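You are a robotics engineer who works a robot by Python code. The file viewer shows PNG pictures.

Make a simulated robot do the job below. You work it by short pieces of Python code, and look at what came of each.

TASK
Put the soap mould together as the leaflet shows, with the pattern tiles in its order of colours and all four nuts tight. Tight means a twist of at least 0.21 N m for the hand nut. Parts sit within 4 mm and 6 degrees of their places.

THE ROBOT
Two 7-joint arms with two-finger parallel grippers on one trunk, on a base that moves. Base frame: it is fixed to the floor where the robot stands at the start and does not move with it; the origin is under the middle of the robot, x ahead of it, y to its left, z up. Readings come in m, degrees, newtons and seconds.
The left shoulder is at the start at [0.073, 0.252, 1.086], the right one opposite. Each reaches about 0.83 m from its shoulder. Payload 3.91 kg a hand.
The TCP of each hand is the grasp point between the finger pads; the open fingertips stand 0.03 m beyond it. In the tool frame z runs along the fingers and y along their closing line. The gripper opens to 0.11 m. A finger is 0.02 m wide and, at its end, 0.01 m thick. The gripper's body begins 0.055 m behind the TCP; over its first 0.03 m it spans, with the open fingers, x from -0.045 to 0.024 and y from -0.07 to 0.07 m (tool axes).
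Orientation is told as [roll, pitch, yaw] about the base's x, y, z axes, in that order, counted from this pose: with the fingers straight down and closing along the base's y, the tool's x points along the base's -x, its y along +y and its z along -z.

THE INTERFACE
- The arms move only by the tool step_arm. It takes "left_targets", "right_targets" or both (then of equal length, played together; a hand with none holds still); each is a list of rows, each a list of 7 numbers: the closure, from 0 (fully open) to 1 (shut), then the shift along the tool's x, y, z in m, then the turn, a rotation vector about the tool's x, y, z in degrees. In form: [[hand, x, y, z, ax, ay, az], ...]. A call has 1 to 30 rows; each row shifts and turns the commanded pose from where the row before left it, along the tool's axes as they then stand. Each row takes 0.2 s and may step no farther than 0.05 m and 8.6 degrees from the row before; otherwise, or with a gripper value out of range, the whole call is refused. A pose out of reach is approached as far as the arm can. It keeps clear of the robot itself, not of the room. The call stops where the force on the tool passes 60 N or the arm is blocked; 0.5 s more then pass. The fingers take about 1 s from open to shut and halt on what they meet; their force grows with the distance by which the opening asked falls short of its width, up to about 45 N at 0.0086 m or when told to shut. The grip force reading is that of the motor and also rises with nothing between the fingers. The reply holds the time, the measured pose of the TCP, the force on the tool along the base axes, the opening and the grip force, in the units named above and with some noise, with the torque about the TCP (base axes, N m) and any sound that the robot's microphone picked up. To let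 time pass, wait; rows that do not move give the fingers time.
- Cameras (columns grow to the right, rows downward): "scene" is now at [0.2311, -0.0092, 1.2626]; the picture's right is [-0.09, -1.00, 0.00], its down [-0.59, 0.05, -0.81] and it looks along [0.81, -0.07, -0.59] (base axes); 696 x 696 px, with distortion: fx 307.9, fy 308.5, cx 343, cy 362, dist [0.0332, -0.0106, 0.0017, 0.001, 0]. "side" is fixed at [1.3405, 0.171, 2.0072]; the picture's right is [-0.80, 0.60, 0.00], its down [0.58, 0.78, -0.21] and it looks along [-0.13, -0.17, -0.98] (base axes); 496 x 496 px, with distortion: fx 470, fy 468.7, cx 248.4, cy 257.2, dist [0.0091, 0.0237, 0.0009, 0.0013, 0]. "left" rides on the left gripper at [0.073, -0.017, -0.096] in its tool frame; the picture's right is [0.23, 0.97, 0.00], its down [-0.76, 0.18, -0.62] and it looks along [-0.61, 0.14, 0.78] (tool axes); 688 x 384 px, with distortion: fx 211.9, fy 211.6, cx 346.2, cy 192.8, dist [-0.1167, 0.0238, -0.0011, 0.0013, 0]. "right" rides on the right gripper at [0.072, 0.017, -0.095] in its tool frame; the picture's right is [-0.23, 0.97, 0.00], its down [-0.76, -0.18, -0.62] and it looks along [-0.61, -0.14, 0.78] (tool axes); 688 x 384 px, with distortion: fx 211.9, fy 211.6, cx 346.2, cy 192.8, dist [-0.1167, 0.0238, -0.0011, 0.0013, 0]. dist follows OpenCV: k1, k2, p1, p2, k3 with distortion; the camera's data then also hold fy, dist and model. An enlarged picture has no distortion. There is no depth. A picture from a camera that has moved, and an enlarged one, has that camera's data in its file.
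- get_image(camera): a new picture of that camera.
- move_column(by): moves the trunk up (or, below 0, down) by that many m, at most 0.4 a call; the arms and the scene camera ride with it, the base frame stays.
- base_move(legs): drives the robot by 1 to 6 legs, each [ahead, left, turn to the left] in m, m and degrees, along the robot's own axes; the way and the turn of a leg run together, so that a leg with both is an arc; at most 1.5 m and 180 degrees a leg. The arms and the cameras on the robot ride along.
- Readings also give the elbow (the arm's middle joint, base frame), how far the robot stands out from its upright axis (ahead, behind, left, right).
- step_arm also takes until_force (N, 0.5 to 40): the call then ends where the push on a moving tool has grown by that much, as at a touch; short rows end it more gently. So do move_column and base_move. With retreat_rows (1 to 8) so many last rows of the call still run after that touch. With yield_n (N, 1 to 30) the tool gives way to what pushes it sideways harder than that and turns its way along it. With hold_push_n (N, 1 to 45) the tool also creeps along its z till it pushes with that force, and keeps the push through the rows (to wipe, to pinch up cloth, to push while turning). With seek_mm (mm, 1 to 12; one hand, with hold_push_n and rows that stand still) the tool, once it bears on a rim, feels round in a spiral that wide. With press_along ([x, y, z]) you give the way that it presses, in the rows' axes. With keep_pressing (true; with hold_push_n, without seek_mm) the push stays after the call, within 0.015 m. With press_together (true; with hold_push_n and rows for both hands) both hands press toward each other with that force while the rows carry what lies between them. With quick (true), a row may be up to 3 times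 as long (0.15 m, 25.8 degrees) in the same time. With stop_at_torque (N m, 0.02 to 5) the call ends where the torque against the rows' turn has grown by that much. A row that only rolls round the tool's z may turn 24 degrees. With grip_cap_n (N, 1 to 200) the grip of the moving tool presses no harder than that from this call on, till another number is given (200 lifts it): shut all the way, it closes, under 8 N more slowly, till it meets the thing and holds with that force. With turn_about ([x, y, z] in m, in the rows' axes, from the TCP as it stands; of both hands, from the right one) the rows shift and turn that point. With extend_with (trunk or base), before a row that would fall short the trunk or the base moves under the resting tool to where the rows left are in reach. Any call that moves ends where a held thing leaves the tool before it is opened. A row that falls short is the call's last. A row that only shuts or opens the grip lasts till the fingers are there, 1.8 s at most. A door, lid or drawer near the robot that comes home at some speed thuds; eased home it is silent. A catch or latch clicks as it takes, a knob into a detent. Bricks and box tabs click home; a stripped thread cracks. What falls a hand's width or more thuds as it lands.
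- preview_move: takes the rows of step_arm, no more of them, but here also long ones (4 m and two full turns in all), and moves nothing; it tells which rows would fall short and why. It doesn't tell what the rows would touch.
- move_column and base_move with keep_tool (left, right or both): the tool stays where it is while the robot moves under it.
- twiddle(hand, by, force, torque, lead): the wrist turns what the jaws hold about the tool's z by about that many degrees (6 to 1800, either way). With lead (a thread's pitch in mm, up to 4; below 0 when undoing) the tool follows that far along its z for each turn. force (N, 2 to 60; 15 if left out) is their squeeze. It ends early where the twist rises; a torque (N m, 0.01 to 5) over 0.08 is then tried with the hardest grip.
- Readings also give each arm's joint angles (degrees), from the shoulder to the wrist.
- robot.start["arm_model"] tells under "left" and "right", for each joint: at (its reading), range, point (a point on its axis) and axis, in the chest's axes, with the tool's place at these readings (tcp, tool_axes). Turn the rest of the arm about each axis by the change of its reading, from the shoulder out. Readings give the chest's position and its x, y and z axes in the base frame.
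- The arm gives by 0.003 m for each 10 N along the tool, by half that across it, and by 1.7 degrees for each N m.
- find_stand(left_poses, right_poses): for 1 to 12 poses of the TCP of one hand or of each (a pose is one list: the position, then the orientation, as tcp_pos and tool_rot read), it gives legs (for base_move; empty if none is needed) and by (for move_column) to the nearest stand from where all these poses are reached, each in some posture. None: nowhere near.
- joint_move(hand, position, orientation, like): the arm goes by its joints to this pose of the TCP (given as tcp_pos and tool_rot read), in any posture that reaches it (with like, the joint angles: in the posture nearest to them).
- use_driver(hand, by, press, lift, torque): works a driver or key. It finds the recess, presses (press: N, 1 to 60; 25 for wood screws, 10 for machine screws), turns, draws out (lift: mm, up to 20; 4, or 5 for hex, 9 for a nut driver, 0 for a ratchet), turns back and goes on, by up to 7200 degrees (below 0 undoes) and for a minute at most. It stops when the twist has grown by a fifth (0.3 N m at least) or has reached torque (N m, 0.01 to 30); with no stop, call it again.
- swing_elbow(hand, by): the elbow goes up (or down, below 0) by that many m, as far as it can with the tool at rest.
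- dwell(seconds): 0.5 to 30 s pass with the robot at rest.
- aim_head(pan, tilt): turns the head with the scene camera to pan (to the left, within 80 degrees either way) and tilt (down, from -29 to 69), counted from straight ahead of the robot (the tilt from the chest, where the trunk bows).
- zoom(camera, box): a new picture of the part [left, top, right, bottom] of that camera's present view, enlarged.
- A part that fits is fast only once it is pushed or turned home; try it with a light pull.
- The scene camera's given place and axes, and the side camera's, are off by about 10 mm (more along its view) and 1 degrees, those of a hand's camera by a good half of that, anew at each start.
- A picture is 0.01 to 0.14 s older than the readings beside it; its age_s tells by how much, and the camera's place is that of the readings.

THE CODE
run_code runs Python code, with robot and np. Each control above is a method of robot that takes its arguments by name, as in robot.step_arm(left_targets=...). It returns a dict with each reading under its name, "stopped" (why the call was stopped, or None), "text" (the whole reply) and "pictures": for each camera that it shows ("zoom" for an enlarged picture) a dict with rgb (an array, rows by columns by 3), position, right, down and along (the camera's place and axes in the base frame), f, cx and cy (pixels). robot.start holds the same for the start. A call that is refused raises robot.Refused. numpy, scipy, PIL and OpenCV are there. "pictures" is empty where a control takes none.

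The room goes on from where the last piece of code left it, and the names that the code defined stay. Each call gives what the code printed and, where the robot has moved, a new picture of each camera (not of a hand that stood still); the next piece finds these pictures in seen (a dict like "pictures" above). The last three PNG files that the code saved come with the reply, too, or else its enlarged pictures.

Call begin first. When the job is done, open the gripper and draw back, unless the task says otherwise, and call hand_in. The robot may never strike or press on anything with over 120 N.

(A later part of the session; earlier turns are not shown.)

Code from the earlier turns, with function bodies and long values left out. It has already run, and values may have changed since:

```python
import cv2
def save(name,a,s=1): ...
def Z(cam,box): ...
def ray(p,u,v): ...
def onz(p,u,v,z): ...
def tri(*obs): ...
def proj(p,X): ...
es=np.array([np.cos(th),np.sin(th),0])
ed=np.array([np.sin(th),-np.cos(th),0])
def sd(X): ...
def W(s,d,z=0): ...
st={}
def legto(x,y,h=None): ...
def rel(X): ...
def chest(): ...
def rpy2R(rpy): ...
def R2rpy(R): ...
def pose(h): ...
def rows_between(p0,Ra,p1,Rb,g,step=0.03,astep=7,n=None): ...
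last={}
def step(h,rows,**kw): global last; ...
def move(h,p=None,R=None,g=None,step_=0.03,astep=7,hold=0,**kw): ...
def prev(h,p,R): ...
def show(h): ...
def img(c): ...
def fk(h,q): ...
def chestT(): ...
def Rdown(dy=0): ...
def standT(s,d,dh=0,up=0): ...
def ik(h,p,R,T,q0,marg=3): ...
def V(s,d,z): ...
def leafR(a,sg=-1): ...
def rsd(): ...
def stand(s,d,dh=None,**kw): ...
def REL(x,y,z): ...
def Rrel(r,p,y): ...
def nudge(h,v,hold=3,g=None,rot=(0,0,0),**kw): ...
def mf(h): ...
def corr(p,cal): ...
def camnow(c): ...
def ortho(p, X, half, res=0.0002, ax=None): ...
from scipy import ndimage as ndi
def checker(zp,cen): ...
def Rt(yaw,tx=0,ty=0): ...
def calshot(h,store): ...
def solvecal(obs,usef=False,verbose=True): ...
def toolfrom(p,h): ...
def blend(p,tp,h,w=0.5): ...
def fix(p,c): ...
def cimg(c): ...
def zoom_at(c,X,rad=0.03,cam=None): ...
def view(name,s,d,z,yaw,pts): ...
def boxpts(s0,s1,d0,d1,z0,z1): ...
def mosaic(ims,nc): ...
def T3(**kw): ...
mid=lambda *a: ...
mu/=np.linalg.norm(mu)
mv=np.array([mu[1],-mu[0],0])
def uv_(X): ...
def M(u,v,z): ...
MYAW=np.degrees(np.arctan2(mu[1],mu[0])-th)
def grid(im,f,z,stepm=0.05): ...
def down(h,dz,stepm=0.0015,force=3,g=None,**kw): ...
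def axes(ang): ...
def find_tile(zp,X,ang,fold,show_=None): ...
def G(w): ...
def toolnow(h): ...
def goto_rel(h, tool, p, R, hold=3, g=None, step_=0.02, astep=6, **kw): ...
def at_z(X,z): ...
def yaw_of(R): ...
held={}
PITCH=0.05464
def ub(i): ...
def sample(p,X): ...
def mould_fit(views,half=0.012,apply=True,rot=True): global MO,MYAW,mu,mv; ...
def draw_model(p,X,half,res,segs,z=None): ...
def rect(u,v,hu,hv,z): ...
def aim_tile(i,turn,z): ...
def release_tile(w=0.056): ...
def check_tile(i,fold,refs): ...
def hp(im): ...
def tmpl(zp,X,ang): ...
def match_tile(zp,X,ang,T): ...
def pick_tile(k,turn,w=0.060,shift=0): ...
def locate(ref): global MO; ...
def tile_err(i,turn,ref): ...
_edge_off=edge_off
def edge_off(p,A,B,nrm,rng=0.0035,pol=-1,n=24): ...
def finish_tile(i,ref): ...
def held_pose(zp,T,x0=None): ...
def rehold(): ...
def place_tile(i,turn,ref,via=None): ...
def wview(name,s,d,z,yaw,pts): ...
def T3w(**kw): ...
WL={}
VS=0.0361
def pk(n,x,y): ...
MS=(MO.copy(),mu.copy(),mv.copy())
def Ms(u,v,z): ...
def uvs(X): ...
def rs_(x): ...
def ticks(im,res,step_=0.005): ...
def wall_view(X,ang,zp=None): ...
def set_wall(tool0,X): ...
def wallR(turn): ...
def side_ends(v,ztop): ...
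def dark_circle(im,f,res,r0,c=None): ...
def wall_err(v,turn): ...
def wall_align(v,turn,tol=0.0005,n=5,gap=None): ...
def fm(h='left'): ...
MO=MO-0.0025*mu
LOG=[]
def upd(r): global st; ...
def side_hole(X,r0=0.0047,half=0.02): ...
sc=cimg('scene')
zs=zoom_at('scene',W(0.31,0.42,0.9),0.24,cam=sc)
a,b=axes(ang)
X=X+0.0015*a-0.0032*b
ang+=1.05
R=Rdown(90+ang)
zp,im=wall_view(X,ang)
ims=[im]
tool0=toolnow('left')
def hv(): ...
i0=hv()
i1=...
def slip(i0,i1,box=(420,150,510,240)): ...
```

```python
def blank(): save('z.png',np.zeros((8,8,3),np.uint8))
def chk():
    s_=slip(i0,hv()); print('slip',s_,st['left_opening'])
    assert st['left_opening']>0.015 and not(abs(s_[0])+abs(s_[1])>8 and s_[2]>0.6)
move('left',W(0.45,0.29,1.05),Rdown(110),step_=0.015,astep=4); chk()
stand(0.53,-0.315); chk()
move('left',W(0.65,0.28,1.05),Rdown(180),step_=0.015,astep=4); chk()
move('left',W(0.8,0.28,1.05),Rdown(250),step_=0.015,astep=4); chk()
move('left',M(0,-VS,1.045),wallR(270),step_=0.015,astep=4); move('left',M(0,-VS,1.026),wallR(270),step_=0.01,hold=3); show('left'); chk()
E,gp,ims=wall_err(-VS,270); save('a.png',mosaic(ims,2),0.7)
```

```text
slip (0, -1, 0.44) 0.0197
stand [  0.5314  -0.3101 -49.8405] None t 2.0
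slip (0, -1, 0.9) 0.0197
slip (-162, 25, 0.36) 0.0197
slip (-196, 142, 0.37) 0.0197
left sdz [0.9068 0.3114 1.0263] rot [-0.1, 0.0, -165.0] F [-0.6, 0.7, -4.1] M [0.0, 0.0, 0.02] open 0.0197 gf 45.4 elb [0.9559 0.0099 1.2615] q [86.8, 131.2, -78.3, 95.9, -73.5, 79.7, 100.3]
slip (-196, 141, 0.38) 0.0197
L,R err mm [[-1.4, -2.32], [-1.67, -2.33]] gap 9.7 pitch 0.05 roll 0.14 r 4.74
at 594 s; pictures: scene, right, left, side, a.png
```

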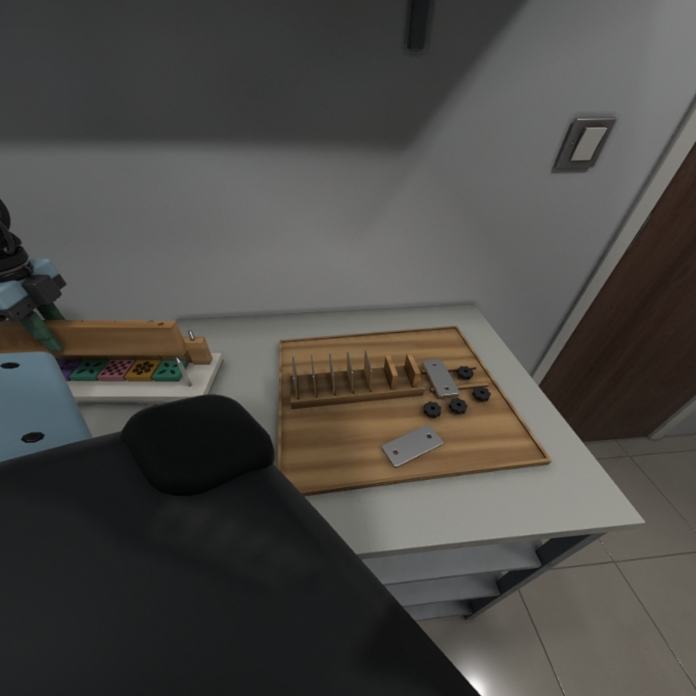

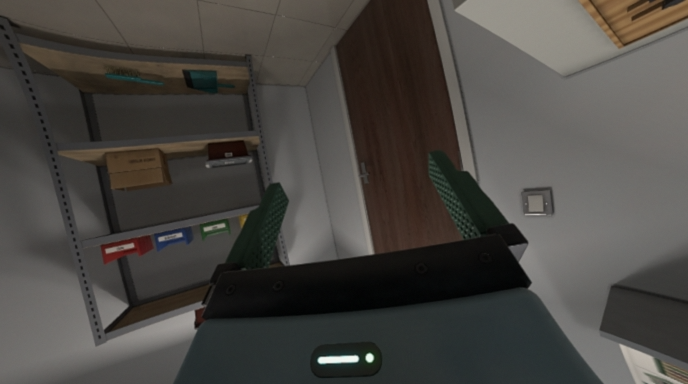

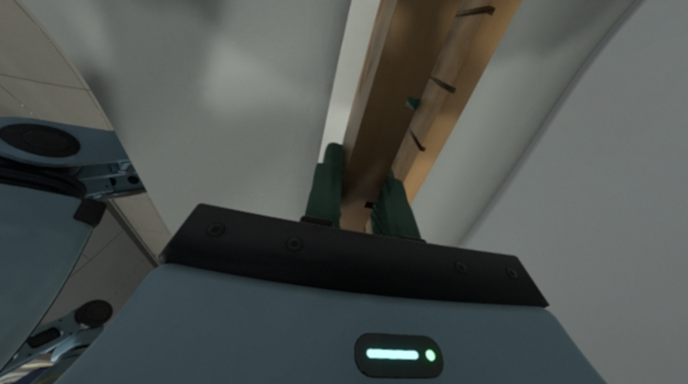

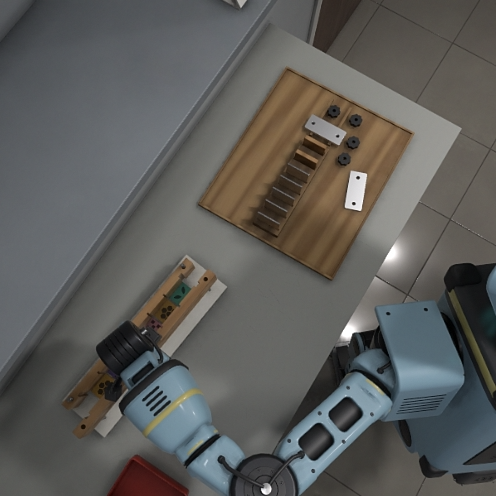

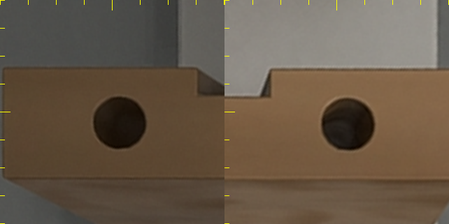

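```python
print(wall_align(-VS,270,tol=0.0007,n=4,gap=0.003))
for i in range(14):
    nudge('left',[0,0,-0.0015]); F,Mo=fm(); print(uv_(st['left_tcp_pos']),F,Mo)
    if F[2]>-1.5 or np.abs(Mo).max()>0.25: break
E,gp,ims=wall_err(-VS,270); blank()
```

```text
L,R err mm [[-1.4, -2.32], [-1.67, -2.33]] gap 9.7 pitch 0.05 roll 0.14 r 4.74
L,R err mm [[-0.59, -0.45], [-0.72, -0.51]] gap 3.3 pitch 0.01 roll 0.09 r 4.72
True
[ 0.0003 -0.035   1.0181] [ 0.   0.5 -3.4] [-0.01 -0.03 -0.03]
[-0.0002 -0.0356  1.0163] [ 0.5  0.  -3. ] [-0.03 -0.02 -0.02]
[ 0.     -0.0355  1.015 ] [-0.   1.1 -3.6] [-0.08 -0.02 -0.2 ]
[ 0.0008 -0.0348  1.0135] [ 1.7  1.7 -2.4] [-0.06  0.1  -0.25]
[ 0.0009 -0.035   1.0116] [ 0.1  0.4 -3.5] [-0.02  0.06 -0.15]
[ 0.0016 -0.0357  1.0099] [ 0.1  1.1 -3.2] [-0.05  0.06 -0.19]
[ 0.0017 -0.0354  1.0085] [ 0.3  1.3 -3.1] [-0.02  0.05 -0.28]
L,R err mm [[-0.03, -0.42], [-0.73, -0.54]] gap -8.3 pitch 0.09 roll -0.04 r 4.72
at 601 s; pictures: scene, left, side, z.png
```

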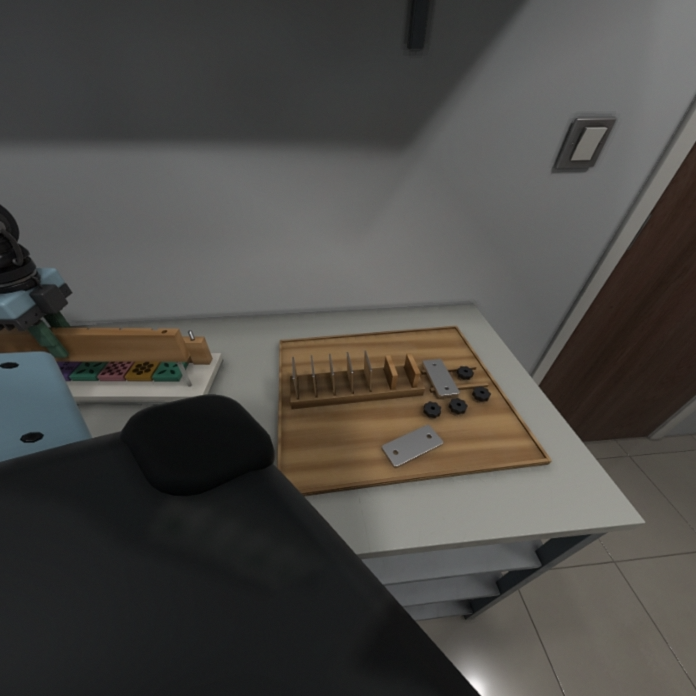

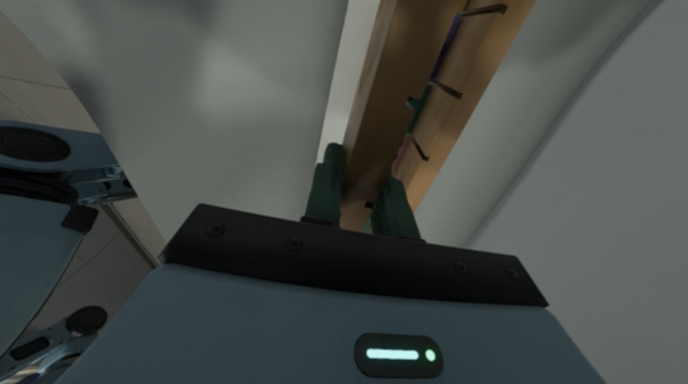

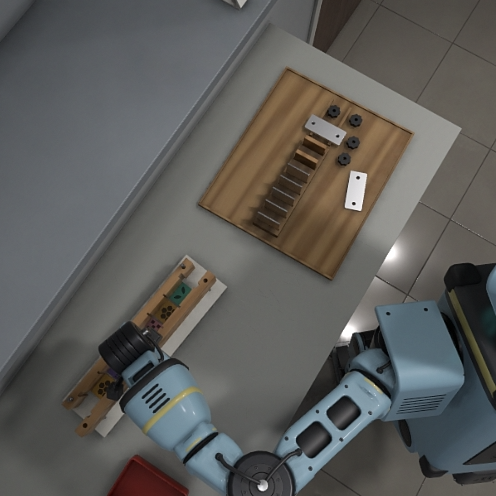

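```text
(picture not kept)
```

```python
nudge('left',0.0011*mv+0.0003*mu,rot=(0,0,-0.25)); print(fm()); E,gp,ims=wall_err(-VS,270)
for i in range(9):
    nudge('left',[0,0,-0.0015]); F,Mo=fm(); print(uv_(st['left_tcp_pos']),F,Mo)
    if F[2]>-1.2 or np.abs(Mo).max()>0.3: break
E,gp,ims=wall_err(-VS,270); blank()
```

```text
(array([ 0.2,  0.8, -3.4]), array([-0.07,  0.04, -0.23]))
L,R err mm [[0.18, -0.51], [-0.52, 0.46]] gap -8.5 pitch 0.08 roll -0.02 r 4.72
[ 0.0023 -0.0344  1.0075] [ 0.1  0.4 -3.6] [-0.03  0.   -0.18]
[ 0.0015 -0.0346  1.0061] [ 0.4 -0.3 -3. ] [-0.01 -0.02 -0.16]
[ 0.0025 -0.0354  1.0044] [ 0.2 -0.8 -3.1] [ 0.01 -0.04 -0.16]
[ 0.0019 -0.035   1.0035] [-0.3 -0.8 -3.3] [ 0.06 -0.02 -0.15]
[ 0.0001 -0.0349  1.0028] [-0.  -0.8 -3.5] [ 0.03 -0.01 -0.14]
[ 0.001  -0.0341  0.9999] [ 0.3 -0.5 -3.2] [ 0.    0.02 -0.13]
[ 0.0008 -0.0342  0.9999] [ 1.8 -0.2  0.1] [-0.03 -0.05 -0.18]
L,R err mm [[-0.37, -0.74], [-0.75, 0.75]] gap -16.0 pitch -0.0 roll 0.09 r 4.72
at 608 s; pictures: scene, left, side, z.png
```

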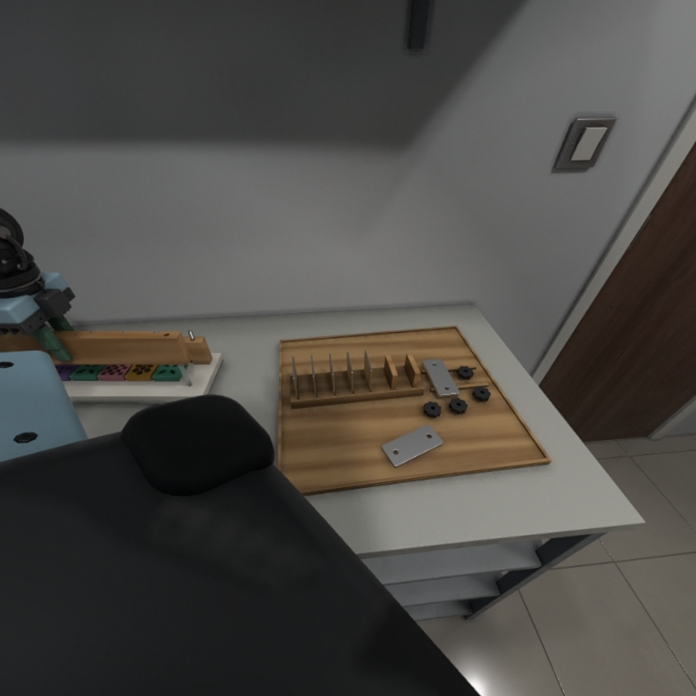

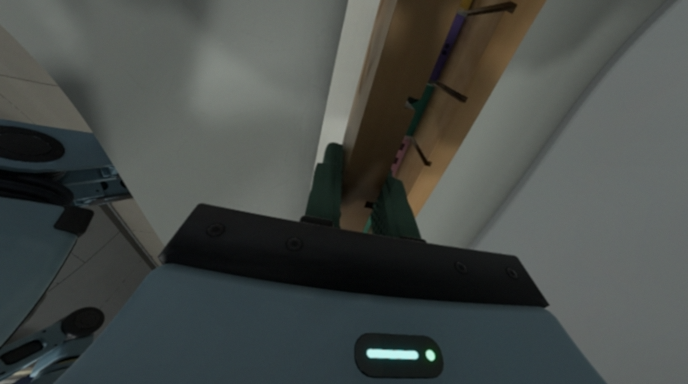

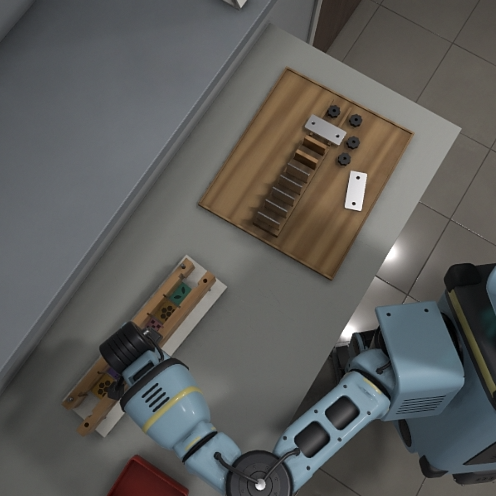

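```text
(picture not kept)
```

```python
for i in range(4):
    nudge('left',0.0004*mu*(i<2),rot=(0,0,-0.15)); F,Mo=fm(); print(uv_(st['left_tcp_pos']),F,Mo); E,gp,ims=wall_err(-VS,270)
    if F[2]<-2.3: break
blank()
```

```text
[ 0.0008 -0.0342  0.9999] [ 0.5 -0.1  0.2] [-0.01  0.03  0.02]
L,R err mm [[-0.37, -0.74], [-0.74, 0.75]] gap -16.0 pitch -0.0 roll 0.1 r 4.73
[ 0.001  -0.0342  0.9999] [-1.4 -0.3  1.9] [0.   0.   0.02]
L,R err mm [[-0.15, -0.61], [-0.55, 0.72]] gap -16.0 pitch -0.01 roll 0.08 r 4.73
[ 0.0025 -0.0353  0.9994] [-0.4 -0.7 -2.5] [0.02 0.01 0.06]
L,R err mm [[0.23, 0.62], [0.1, -0.73]] gap -17.3 pitch -0.02 roll 0.14 r 4.71
at 611 s; pictures: scene, side, z.png
```

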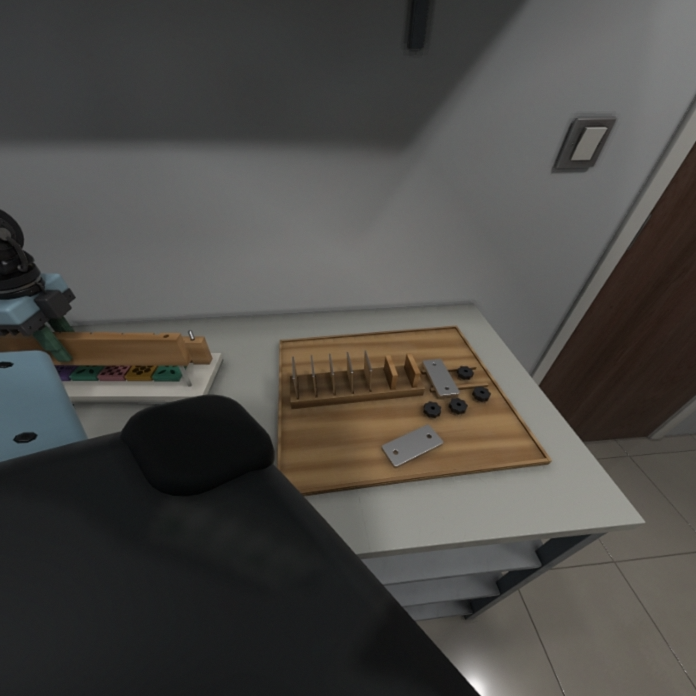

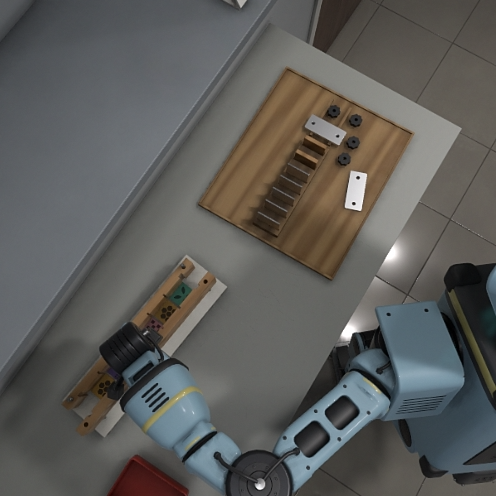

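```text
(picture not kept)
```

```python
down('left',0.042,0.002,5); print(uv_(st['left_tcp_pos']),fm())
if st['left_tcp_pos'][2]<0.962:
    nudge('left',-0.0007*mv); down('left',0.027,0.0012,6); nudge('left',[0,0,-0.001]); z_=toolnow('left')[0][2]; print(uv_(st['left_tcp_pos']),fm(),z_+held['top'])
    if z_+held['top']<0.9495:
        step('left',[[G(0.032),0,0,0,0,0,0]]*3); move('left',at_z(pose('left')[0],1.04),step_=0.02)
        move('left',W(0.7,0.28,1.05),Rdown(180),step_=0.04); move('left',W(0.45,0.28,1.05),Rdown(90),step_=0.04,g=G(0.08))
        zp=zoom_at('side',np.array([Ms(u,v,0.95) for u in(-.22,.22) for v in(-.06,.06)])); save('a.png',ortho(zp,Ms(0,0,0.948),(0.23,0.07),0.0004,ax=MS[1])[0])
```

```text
[ 0.0024 -0.0351  0.9558] (array([-0.6, -0.4, -3.1]), array([-0.02,  0.  ,  0.09]))
STOP: stopped in row 22 (left hand): the force on the tool changed by as much as was asked; the commanded pose now lies on the row's line, as far along as the tool got
[ 0.0013 -0.0358  0.9336] (array([0.9, 0.3, 0.4]), array([-0.03,  0.02,  0.06])) 0.9461087419558721
at 631 s; pictures: scene, left, side, a.png
```

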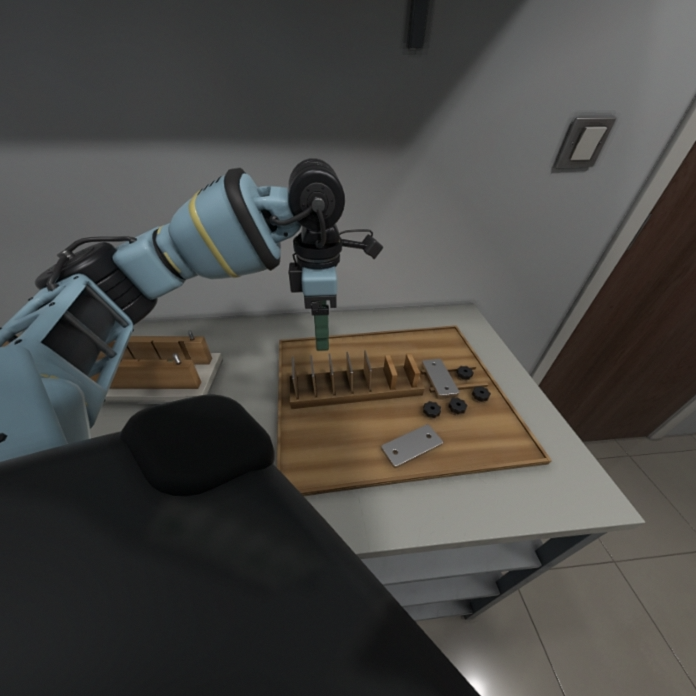

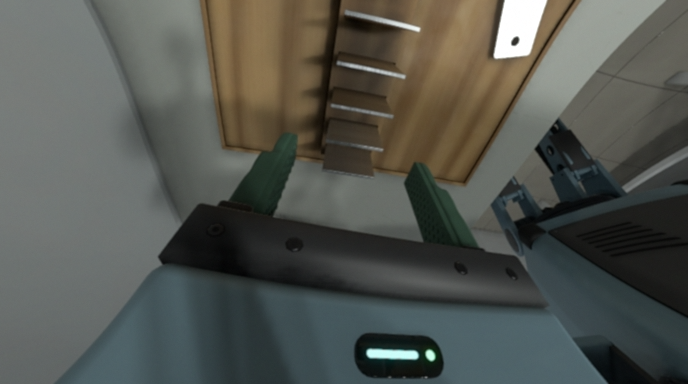

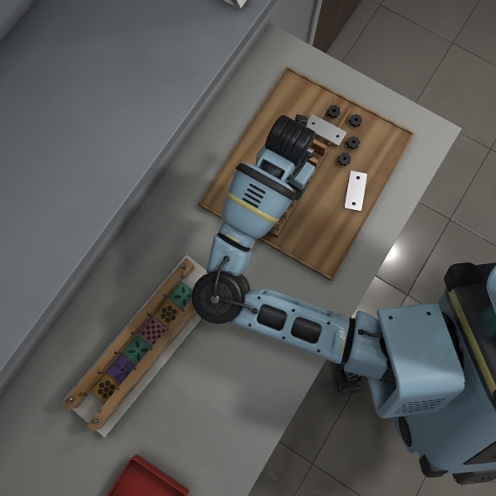

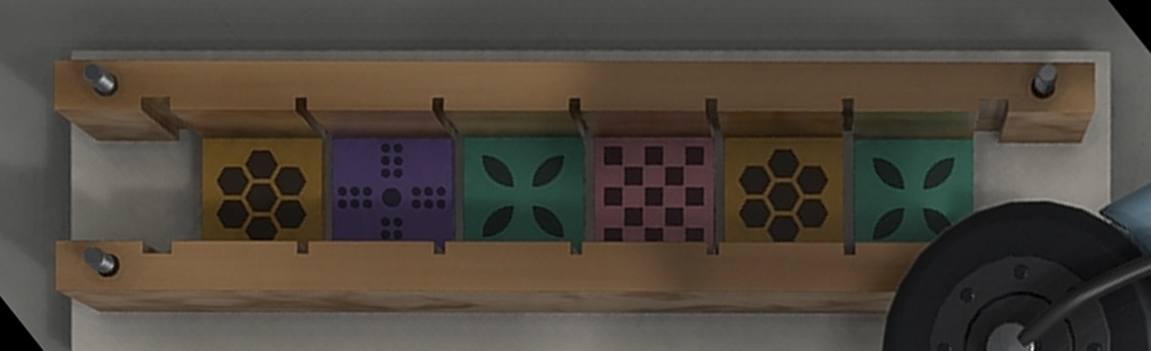

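```python
WV={}
Eb=boxpts(0.26,0.37,0.245,0.325,0.885,0.945)
wview('A',0.33,0.285,1.02,90,Eb); wview('B',0.30,0.27,1.02,0,Eb); show('left')
save('a.png',mosaic([WV[k]['rgb'] for k in 'AB'],2))
```

```text
left sdz [0.2993 0.2705 1.0219] rot [-0.2, -0.3, -70.2] F [0.4, 0.1, -0.2] M [-0.04, -0.03, -0.01] open 0.0796 gf 0.0 elb [0.5961 0.2438 1.1397] q [103.8, 45.6, -68.4, 88.8, -97.6, 104.4, -89.0]
at 636 s; pictures: scene, left, side, a.png
```

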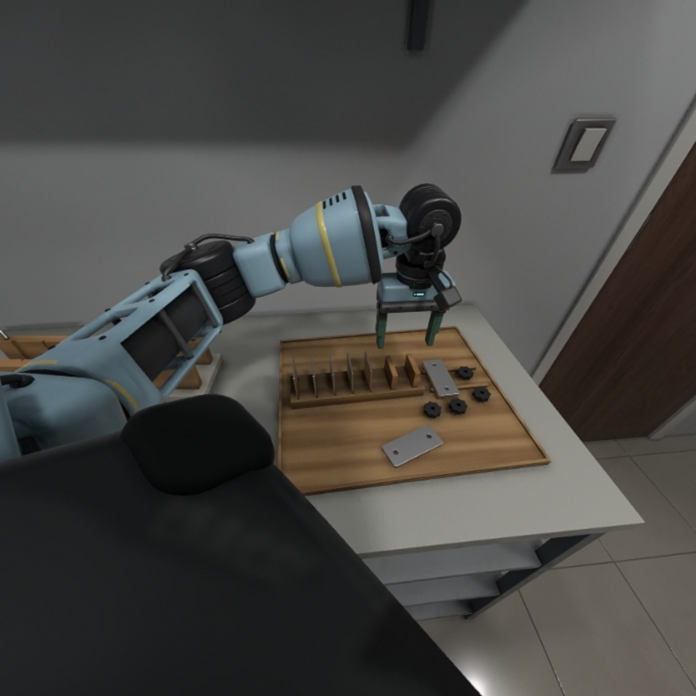

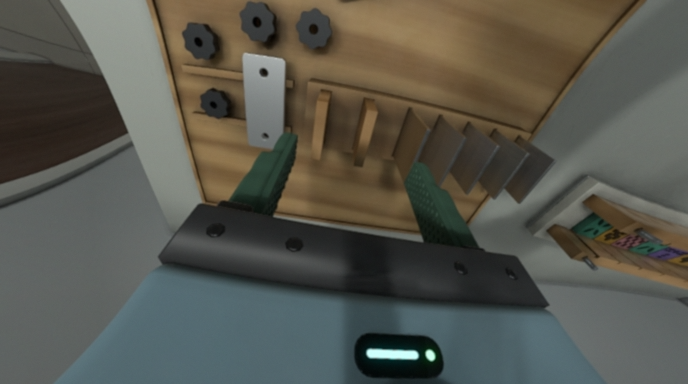

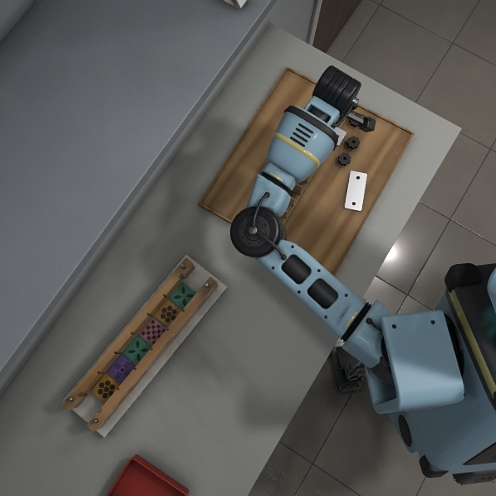

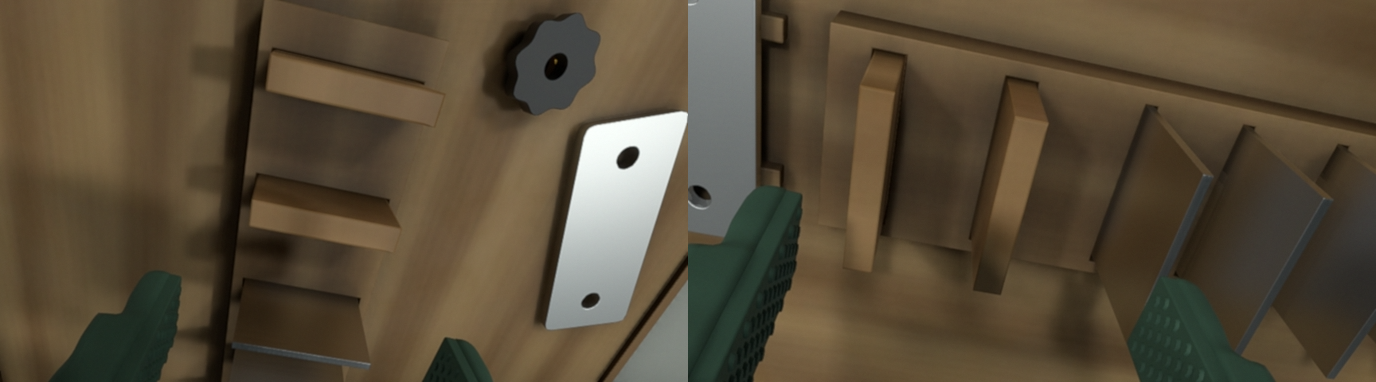

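```python
off={'A':(0,0),'B':(688,0)}
EW={}
for n,cs in [('E1',[((271,52),(844,268)),((445,95),(861,85)),((434,126),(898,91)),((266,91),(870,271))]),('E2',[((253,199),(974,291)),((400,229),(1015,116)),((394,251),(1048,122)),((250,225),(1000,294))])]:
    Q=[T3w(A=a,B=b) for a,b in cs]; C=np.array([q[0] for q in Q]); print(n,[list(sd(c).round(4)) for c in C],[q[1][0] for q in Q])
    bb=(C[0]+C[3]-C[1]-C[2])/2; aa=(C[2]+C[3]-C[0]-C[1])/2; ang=np.degrees(np.arctan2(-(bb@es),bb@ed))*-1
    print(' width',np.linalg.norm(bb),'thick',np.linalg.norm(aa),'ang',ang,sd(C.mean(0))); EW[n]=(C.mean(0),ang)
X,e=T3w(A=(370,365),B=(1207,176)); print(sd(X),e, sd(onz(WV['A'],234,346,X[2])))
print(axes(3)[1]@es)
for uv in [(1327,197)]: print(sd(onz(WV['B'],uv[0]-688,uv[1],X[2])))
print('rack top',[sd(T3w(A=a,B=b)[0]) for a,b in [((449,42),(831,22))]])
```

```text
E1 [[np.float64(0.2654), np.float64(0.315), np.float64(0.9287)], [np.float64(0.262), np.float64(0.2555), np.float64(0.9275)], [np.float64(0.2719), np.float64(0.2548), np.float64(0.9257)], [np.float64(0.2751), np.float64(0.3142), np.float64(0.9283)]] [np.float64(1.21), np.float64(0.59), np.float64(1.15), np.float64(0.28)]
 width 0.05958424493298139 thick 0.00991006825903362 ang 3.195785134300698 [0.2686 0.2849 0.9275]
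E2 [[np.float64(0.3106), np.float64(0.312), np.float64(0.9291)], [np.float64(0.3073), np.float64(0.2529), np.float64(0.9265)], [np.float64(0.3167), np.float64(0.2519), np.float64(0.9265)], [np.float64(0.3202), np.float64(0.3112), np.float64(0.9285)]] [np.float64(1.23), np.float64(0.42), np.float64(0.93), np.float64(0.86)]
 width 0.05934858126027393 thick 0.009537084179964912 ang 3.2775286328733437 [0.3137 0.282  0.9276]
[0.3602 0.249  0.9464] [0.96 0.96] [0.3643 0.3079 0.9464]
0.05233595624294382
[0.3969 0.2463 0.9464]
rack top [array([0.2466, 0.2506, 0.8881])]
at 636 s; pictures: none, as the robot has not moved
```

```python
def overlay(zp,X,ang,half,res,rects):
    a,b=axes(ang); im,f=ortho(zp,X,half,res,ax=a); im=np.ascontiguousarray(im); hx,hy=(half,half) if np.isscalar(half) else half
    for (i,j,hi,hj) in rects:
        c=[(int(round((hx-i-si*hi)/res*16)),int(round((hy-j-sj*hj)/res*16))) for si,sj in[(1,1),(1,-1),(-1,-1),(-1,1)]]
        for k in range(4):
            p,q=np.array(c[k]),np.array(c[(k+1)%4]); L=np.linalg.norm(q-p); t=min(0.25,160/L)
            for A_,B_ in((p,p+(q-p)*t),(q,q+(p-q)*t)): cv2.line(im,tuple(int(v) for v in A_),tuple(int(v) for v in B_),(0,255,255),1,cv2.LINE_AA,4)
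    return im
def safe_lift(z1,stages=(0.004,0.01),wmin=0.001):
    for dz in stages: nudge('left',[0,0,dz],hold=3); print(' lift',round(st['left_tcp_pos'][2],4),mf('left'),st['left_opening'])
    move('left',at_z(pose('left')[0],z1),step_=0.006,hold=2); assert st['left_opening']>wmin
def pick_slab(X,ang,th_,depth=0.025,turn=0):
    h='left'; R=Rdown(ang+turn); zt=X[2]; zg=zt+0.03-depth
    move(h,at_z(X,1.04),R,g=G(0.05),step_=0.04); move(h,at_z(X,zt+0.045),R,hold=3,g=G(th_+0.012))
    zp=zoom_at(h,X,0.04); ims=[overlay(zp,X,ang,(0.015,0.04),0.00015,[(0,0,th_/2,0.03)])]
    goto_rel(h,zp['tool'],at_z(X,zg),R,step_=0.004,hold=1,until_force=3); assert not st['stopped']
    step(h,[[1,0,0,0,0,0,0]]*3,grip_cap_n=200); step(h,[[1,0,0,0,0,0,0]]*3); show(h)
    zp=zoom_at(h,X,0.04); pp,RR=zp['tool']; up=RR.T@np.array([0,0,1.])
    held.clear(); held.update(top=zt-pp[2],tilt=np.degrees(np.arctan2(up[0],-up[2])),x=float((X-pp)@RR[:,0]),th=th_); print(held)
    ims.append(held_view()); return ims
def held_view(zp=None):
    pp,R=pose('left'); zp=zp or zoom_at('left',pp-R[:,2]*held['top'],0.04); pp,R=zp['tool']
    X=pp-R[:,2]*held['top']+R[:,0]*held['x']; return overlay(zp,X,yaw_of(R),(0.015,0.04),0.00015,[(0,0,held['th']/2,0.03)])
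X,ang=EW['E1']; ims=pick_slab(at_z(X,0.928),ang,0.010); safe_lift(1.03); ims.append(held_view()); save('a.png',mosaic(ims,3))
```

```text
left sdz [0.2688 0.2851 0.9322] rot [0.0, -0.2, -66.9] F [0.6, -0.1, 0.0] M [0.05, 0.01, 0.0] open 0.0092 gf 45.1 elb [0.5721 0.2364 1.1132] q [100.7, 41.0, -76.8, 78.9, -100.6, 92.5, -89.9]
{'top': np.float64(-0.0034151206695491876), 'tilt': np.float64(-0.11549814697823654), 'x': -0.0003761451099025408, 'th': 0.01}
 lift 0.9366 [0.53 0.18 0.01] 0.0092
 lift 0.9444 [0.06 0.51 0.24] 0.0092
at 647 s; pictures: scene, left, side, a.png
```

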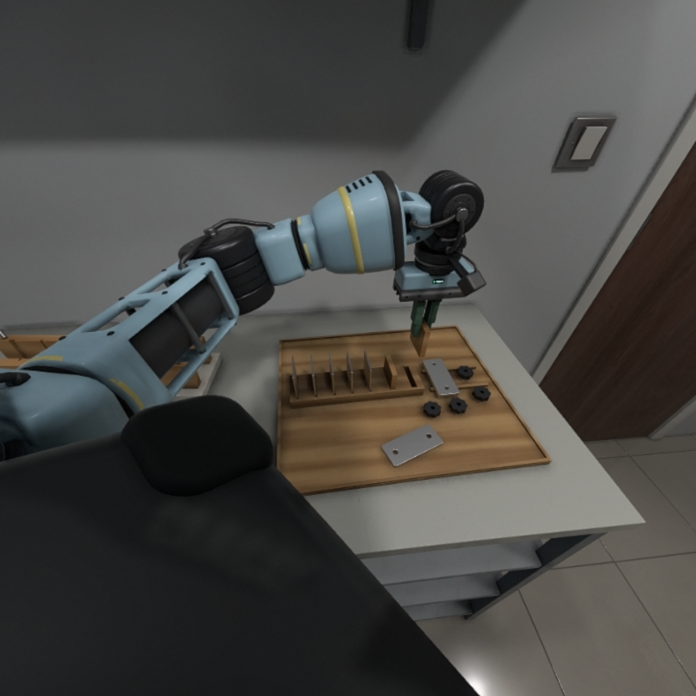

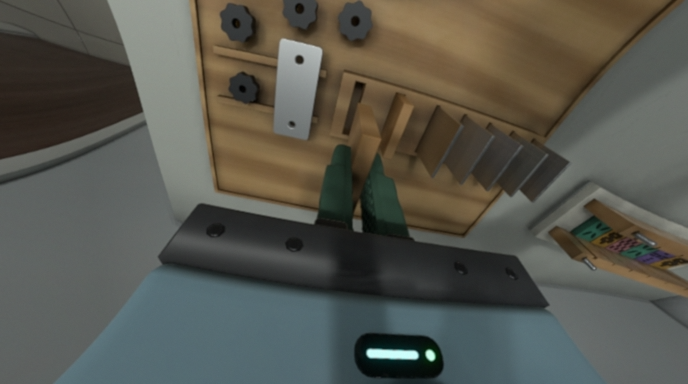

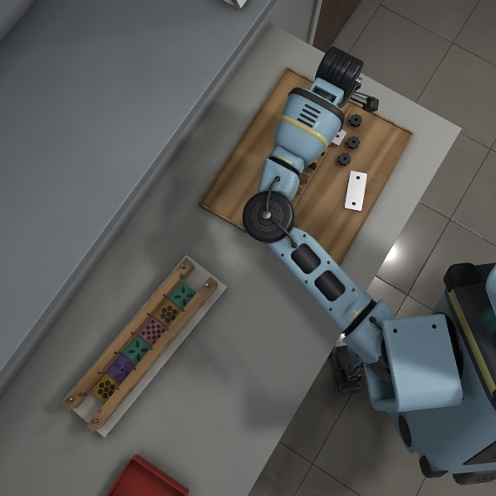

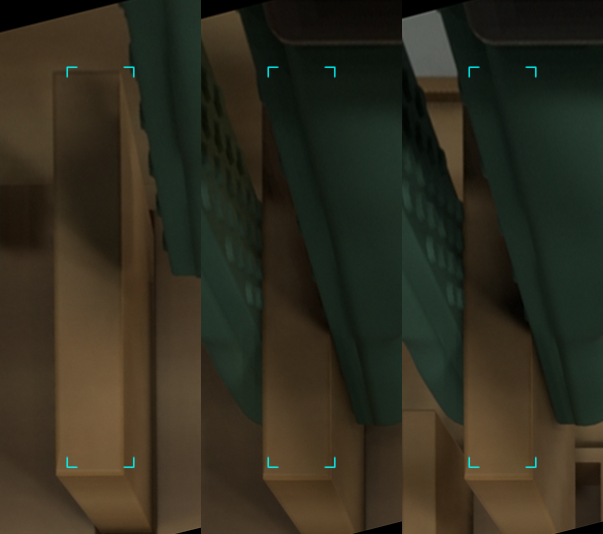

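```python
held['x']=0.0011; held['y']=0.0006; held['h']=0.060
UE=0.1675; ZWT=0.9475
def slab_pose(u,gap,turn=0):
    R=wallR(turn); zb_=held['h']-held['top']; p=M(u,0,ZWT+gap)-R@np.array([held['x'],held['y'],0])+[0,0,zb_]; return p,R
def slab_bottom(tool):
    pp,R=tool; t=np.radians(held['tilt']); dn_=R@np.array([-np.sin(t),0,np.cos(t)]); X=pp+R@np.array([held['x'],held['y'],-held['top']])+dn_*held['h']; return X
def slot_view(u,w,res=0.00012):
    zp=zoom_at('left',np.array([M(u+i,v,ZWT) for i in(-0.03,0.03) for v in(-0.05,0.04)]))
    im=overlay(zp,M(u,-0.005,ZWT),MYAW,(0.03,0.045),res,[(0,-0.0236,w/2,0.0025),(0,0.0336,w/2,0.0025),(0,-0.0311,0.028,0.01),(0,0.0411,0.028,0.01)])
    B=slab_bottom(zp['tool']); print('bottom err mm',((uv_(B)-[u,0,ZWT])*1000).round(2),'yaw',round((yaw_of(zp['tool'][1])-MYAW+90)%180-90,2))
    return zp,ticks(im,res,0.005)
move('left',at_z(pose('left')[0],1.05),step_=0.01)
p,R=slab_pose(-UE,0.004); move('left',at_z(p,1.05),R,step_=0.02,astep=5); move('left',p,R,step_=0.008,hold=3); show('left')
zp,im=slot_view(-UE,0.0116); save('a.png',mosaic([im,held_view()],2))
```

```text
left sdz [0.7349 0.3351 1.014 ] rot [-0.2, -0.2, -75.1] F [0.4, 0.5, -0.6] M [-0.01, 0.01, 0.02] open 0.0092 gf 45.2 elb [0.9319 0.093  1.19  ] q [105.5, 112.6, -78.7, 107.1, -85.9, 92.4, -139.9]
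bottom err mm [-1.72 -1.14  3.23] yaw -0.28
at 655 s; pictures: scene, left, side, a.png
```

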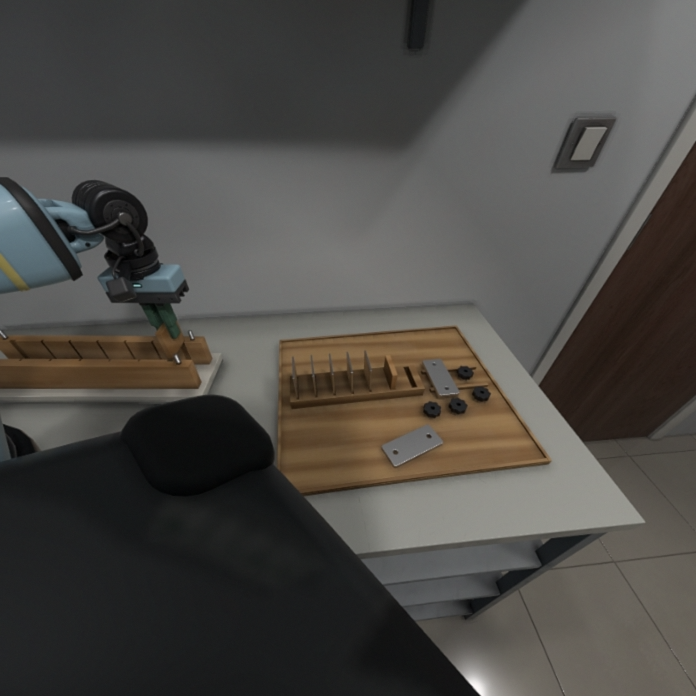

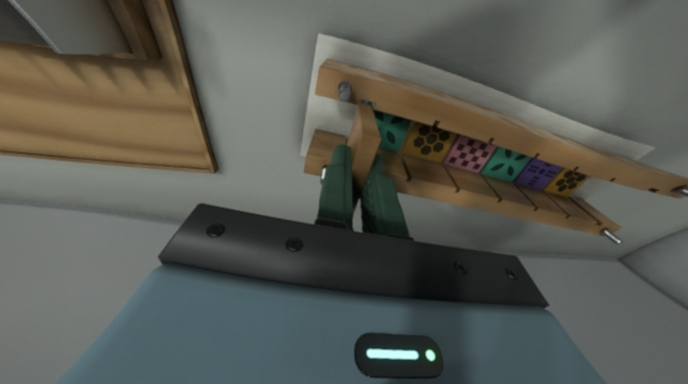

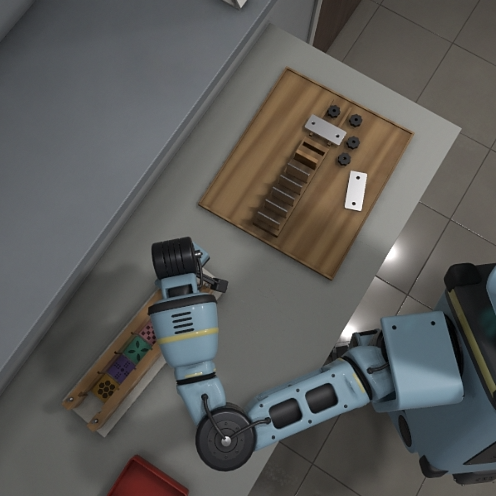

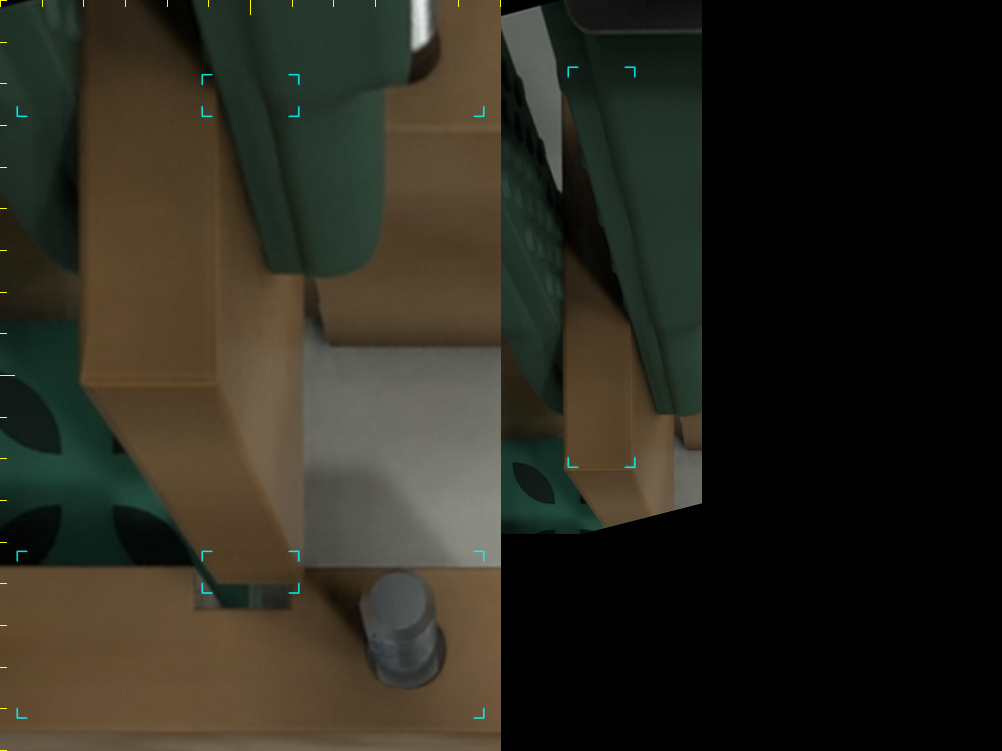

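```python
def locate_walls(us,w=0.0045,side=-1,rng=0.004,verbose=True):
    global MO
    zp=zoom_at('left',M(us,side*0.03,ZWT),0.022)
    os_=[_edge_off(zp,M(us+a_,side*0.0261,ZWT),M(us+b_,side*0.0261,ZWT),mv,rng,0,30) for a_,b_ in((w/2+0.004,0.02),(-0.02,-w/2-0.004))]
    dv,sv=max(os_,key=lambda o:o[1])
    ts=np.arange(-w/2-rng-0.001,w/2+rng+0.001,0.00005); vv=side*0.0261+dv+side*np.linspace(0.001,0.004,12)
    P_=np.array([[M(us+t,v,ZWT) for t in ts] for v in vv]); g=np.log(np.maximum(sample(zp,P_),3)); gr=np.abs(ndi.gaussian_filter1d(g,3,axis=1,order=1)).mean(0)
    n=int(round(w/0.00005)); sc_=np.sqrt(gr[n:]*gr[:-n]); i=np.argmax(sc_); du=ts[i]+w/2
    if verbose: print('   walls du,dv',round(du*1000,2),round(dv*1000,2),'edges',[(round(o[0]*1000,2),round(float(o[1]),2)) for o in os_],'slot',round(float(sc_[i]*20),2))
    MO=MO+du*mu+dv*mv; return zp
def slab_err(u,us,side=-1,vb=0.0):
    zp=locate_walls(us,side=side); B=uv_(slab_bottom(zp['tool']))-[u,vb,ZWT]; ea=(yaw_of(zp['tool'][1])-MYAW+90)%180-90
    print('err',(B*1000).round(2),'yaw',round(ea,2)); return B,ea
def slab_align(u,us,tol=(0.0004,0.0006),n=5,gap=0.0025,side=-1):
    for it in range(n):
        B,ea=slab_err(u,us,side)
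        if abs(B[0])<tol[0] and abs(B[1])<tol[1] and abs(ea)<0.45: return B
        nudge('left',-0.85*(B[0]*mu+B[1]*mv)+[0,0,(gap-B[2])*(abs(gap-B[2])>0.0015)],rot=(0,0,-ea*(abs(ea)>0.35)))
    return slab_err(u,us,side)[0]
B=slab_align(-UE,-2*PITCH)
zp,im=slot_view(-UE,0.0116); save('a.png',im[450:])
down('left',B[2]+0.008,0.0007,3); print(fm()); B,ea=slab_err(-UE,-2*PITCH)
```

```text
walls du,dv 1.1 -1.65 edges [(np.float64(-1.65), 2.61), (np.float64(-1.7), 2.59)] slot 1.75
err [-2.82  0.51  3.23] yaw -0.28
   walls du,dv 0.5 0.6 edges [(np.float64(0.65), 2.77), (np.float64(0.6), 2.84)] slot 1.65
err [-0.26 -0.25  5.06] yaw -0.27
bottom err mm [-0.26 -0.25  5.06] yaw -0.27
(array([ 0.1, -0.1, -0.1]), array([ 0.01,  0.02, -0.01]))
   walls du,dv -0.75 -0.95 edges [(np.float64(-0.95), 3.3), (np.float64(-0.95), 3.38)] slot 1.72
err [-0.64 -0.9  -9.55] yaw -0.2
at 660 s; pictures: scene, left, side, a.png
```

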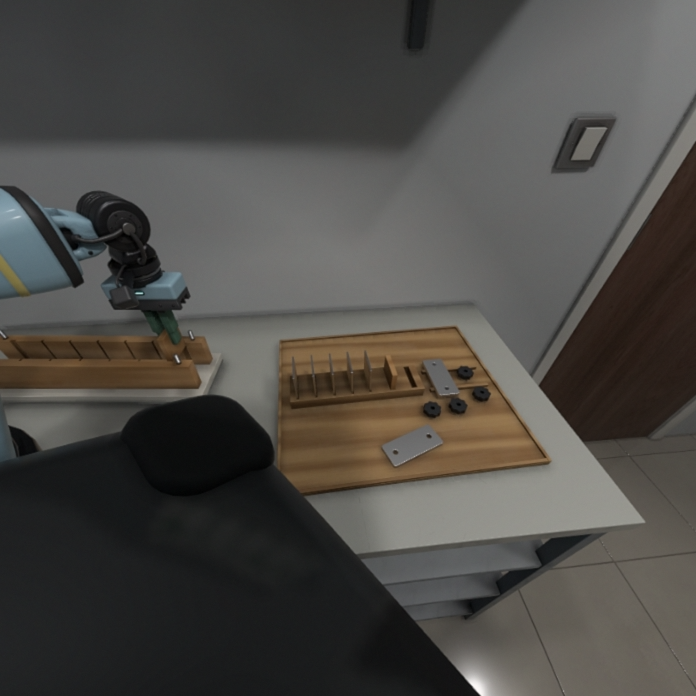

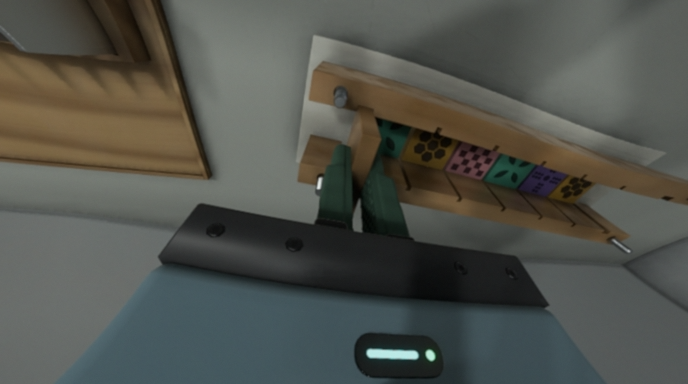

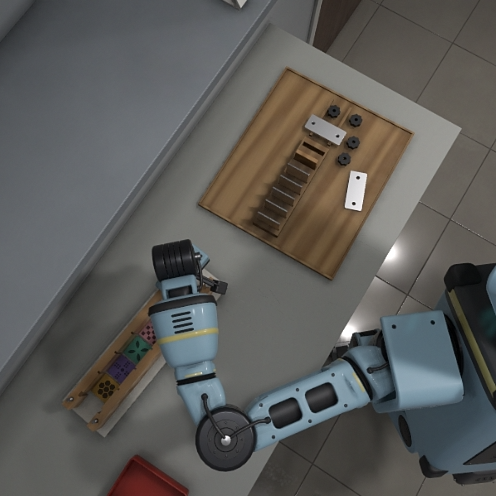

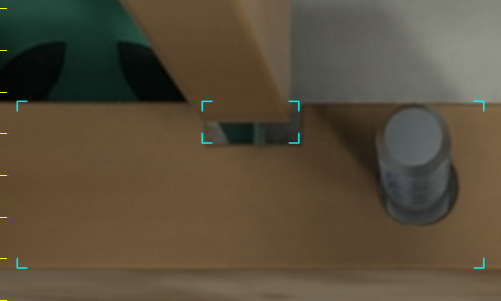

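```python
def slab_home(u,us,depth=0.0595,side=-1):
    B=uv_(slab_bottom(toolnow('left')))-[u,0,ZWT]
    down('left',B[2]+depth-0.017,0.002,4); print(fm())
    B,ea=slab_err(u,us,side)
    if B[2]>-0.035: return False
    down('left',B[2]+depth+0.004,0.001,4); nudge('left',[0,0,-0.001]); B,ea=slab_err(u,us,side); print(fm())
    return B[2]<-depth+0.002
def slab_release():
    step('left',[[G(held['th']+0.008),0,0,0,0,0,0]]*3); move('left',pose('left')[0]+[0,0,0.035],step_=0.01); move('left',at_z(pose('left')[0],1.05))
nudge('left',0.0005*mv)
ok=slab_home(-UE,-2*PITCH); print(ok)
if ok:
    slab_release()
    X,ang=EW['E2']; ims=pick_slab(at_z(X,0.928)+0.0015*es-0.001*ed,ang,0.010); safe_lift(1.05); ims.append(held_view()); save('a.png',mosaic(ims,3))
```

```text
(array([-0.2, -0.1,  0.2]), array([ 0.04, -0.03,  0.01]))
   walls du,dv -0.35 -0.35 edges [(np.float64(-0.35), 2.68), (np.float64(-0.35), 4.48)] slot 1.5
err [ -0.7    0.49 -41.52] yaw -0.24
STOP: stopped in row 22 (left hand): the force on the tool changed by as much as was asked; the commanded pose now lies on the row's line, as far along as the tool got
   walls du,dv 0.1 0.95 edges [(np.float64(0.9), 1.24), (np.float64(0.95), 3.08)] slot 1.35
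err [ -0.56   0.36 -61.04] yaw -0.24
(array([-0.1,  1.4,  4.9]), array([-0.09,  0.01,  0.03]))
True
left sdz [0.3153 0.2789 0.9338] rot [-0.1, -0.2, -67.3] F [-2.2, -0.5, 0.6] M [-0.03, 0.12, 0.03] open 0.009 gf 45.4 elb [0.6218 0.2422 1.1094] q [96.9, 49.1, -73.6, 89.7, -100.9, 93.4, -88.3]
{'top': np.float64(-0.006020425190238821), 'tilt': np.float64(-0.18238418019802355), 'x': -0.001703934300190718, 'th': 0.01}
 lift 0.9388 [-1.28 -0.62 -0.47] 0.009
 lift 0.9483 [ 0.05 -0.06 -0.41] 0.009
at 689 s; pictures: scene, left, side, a.png
```

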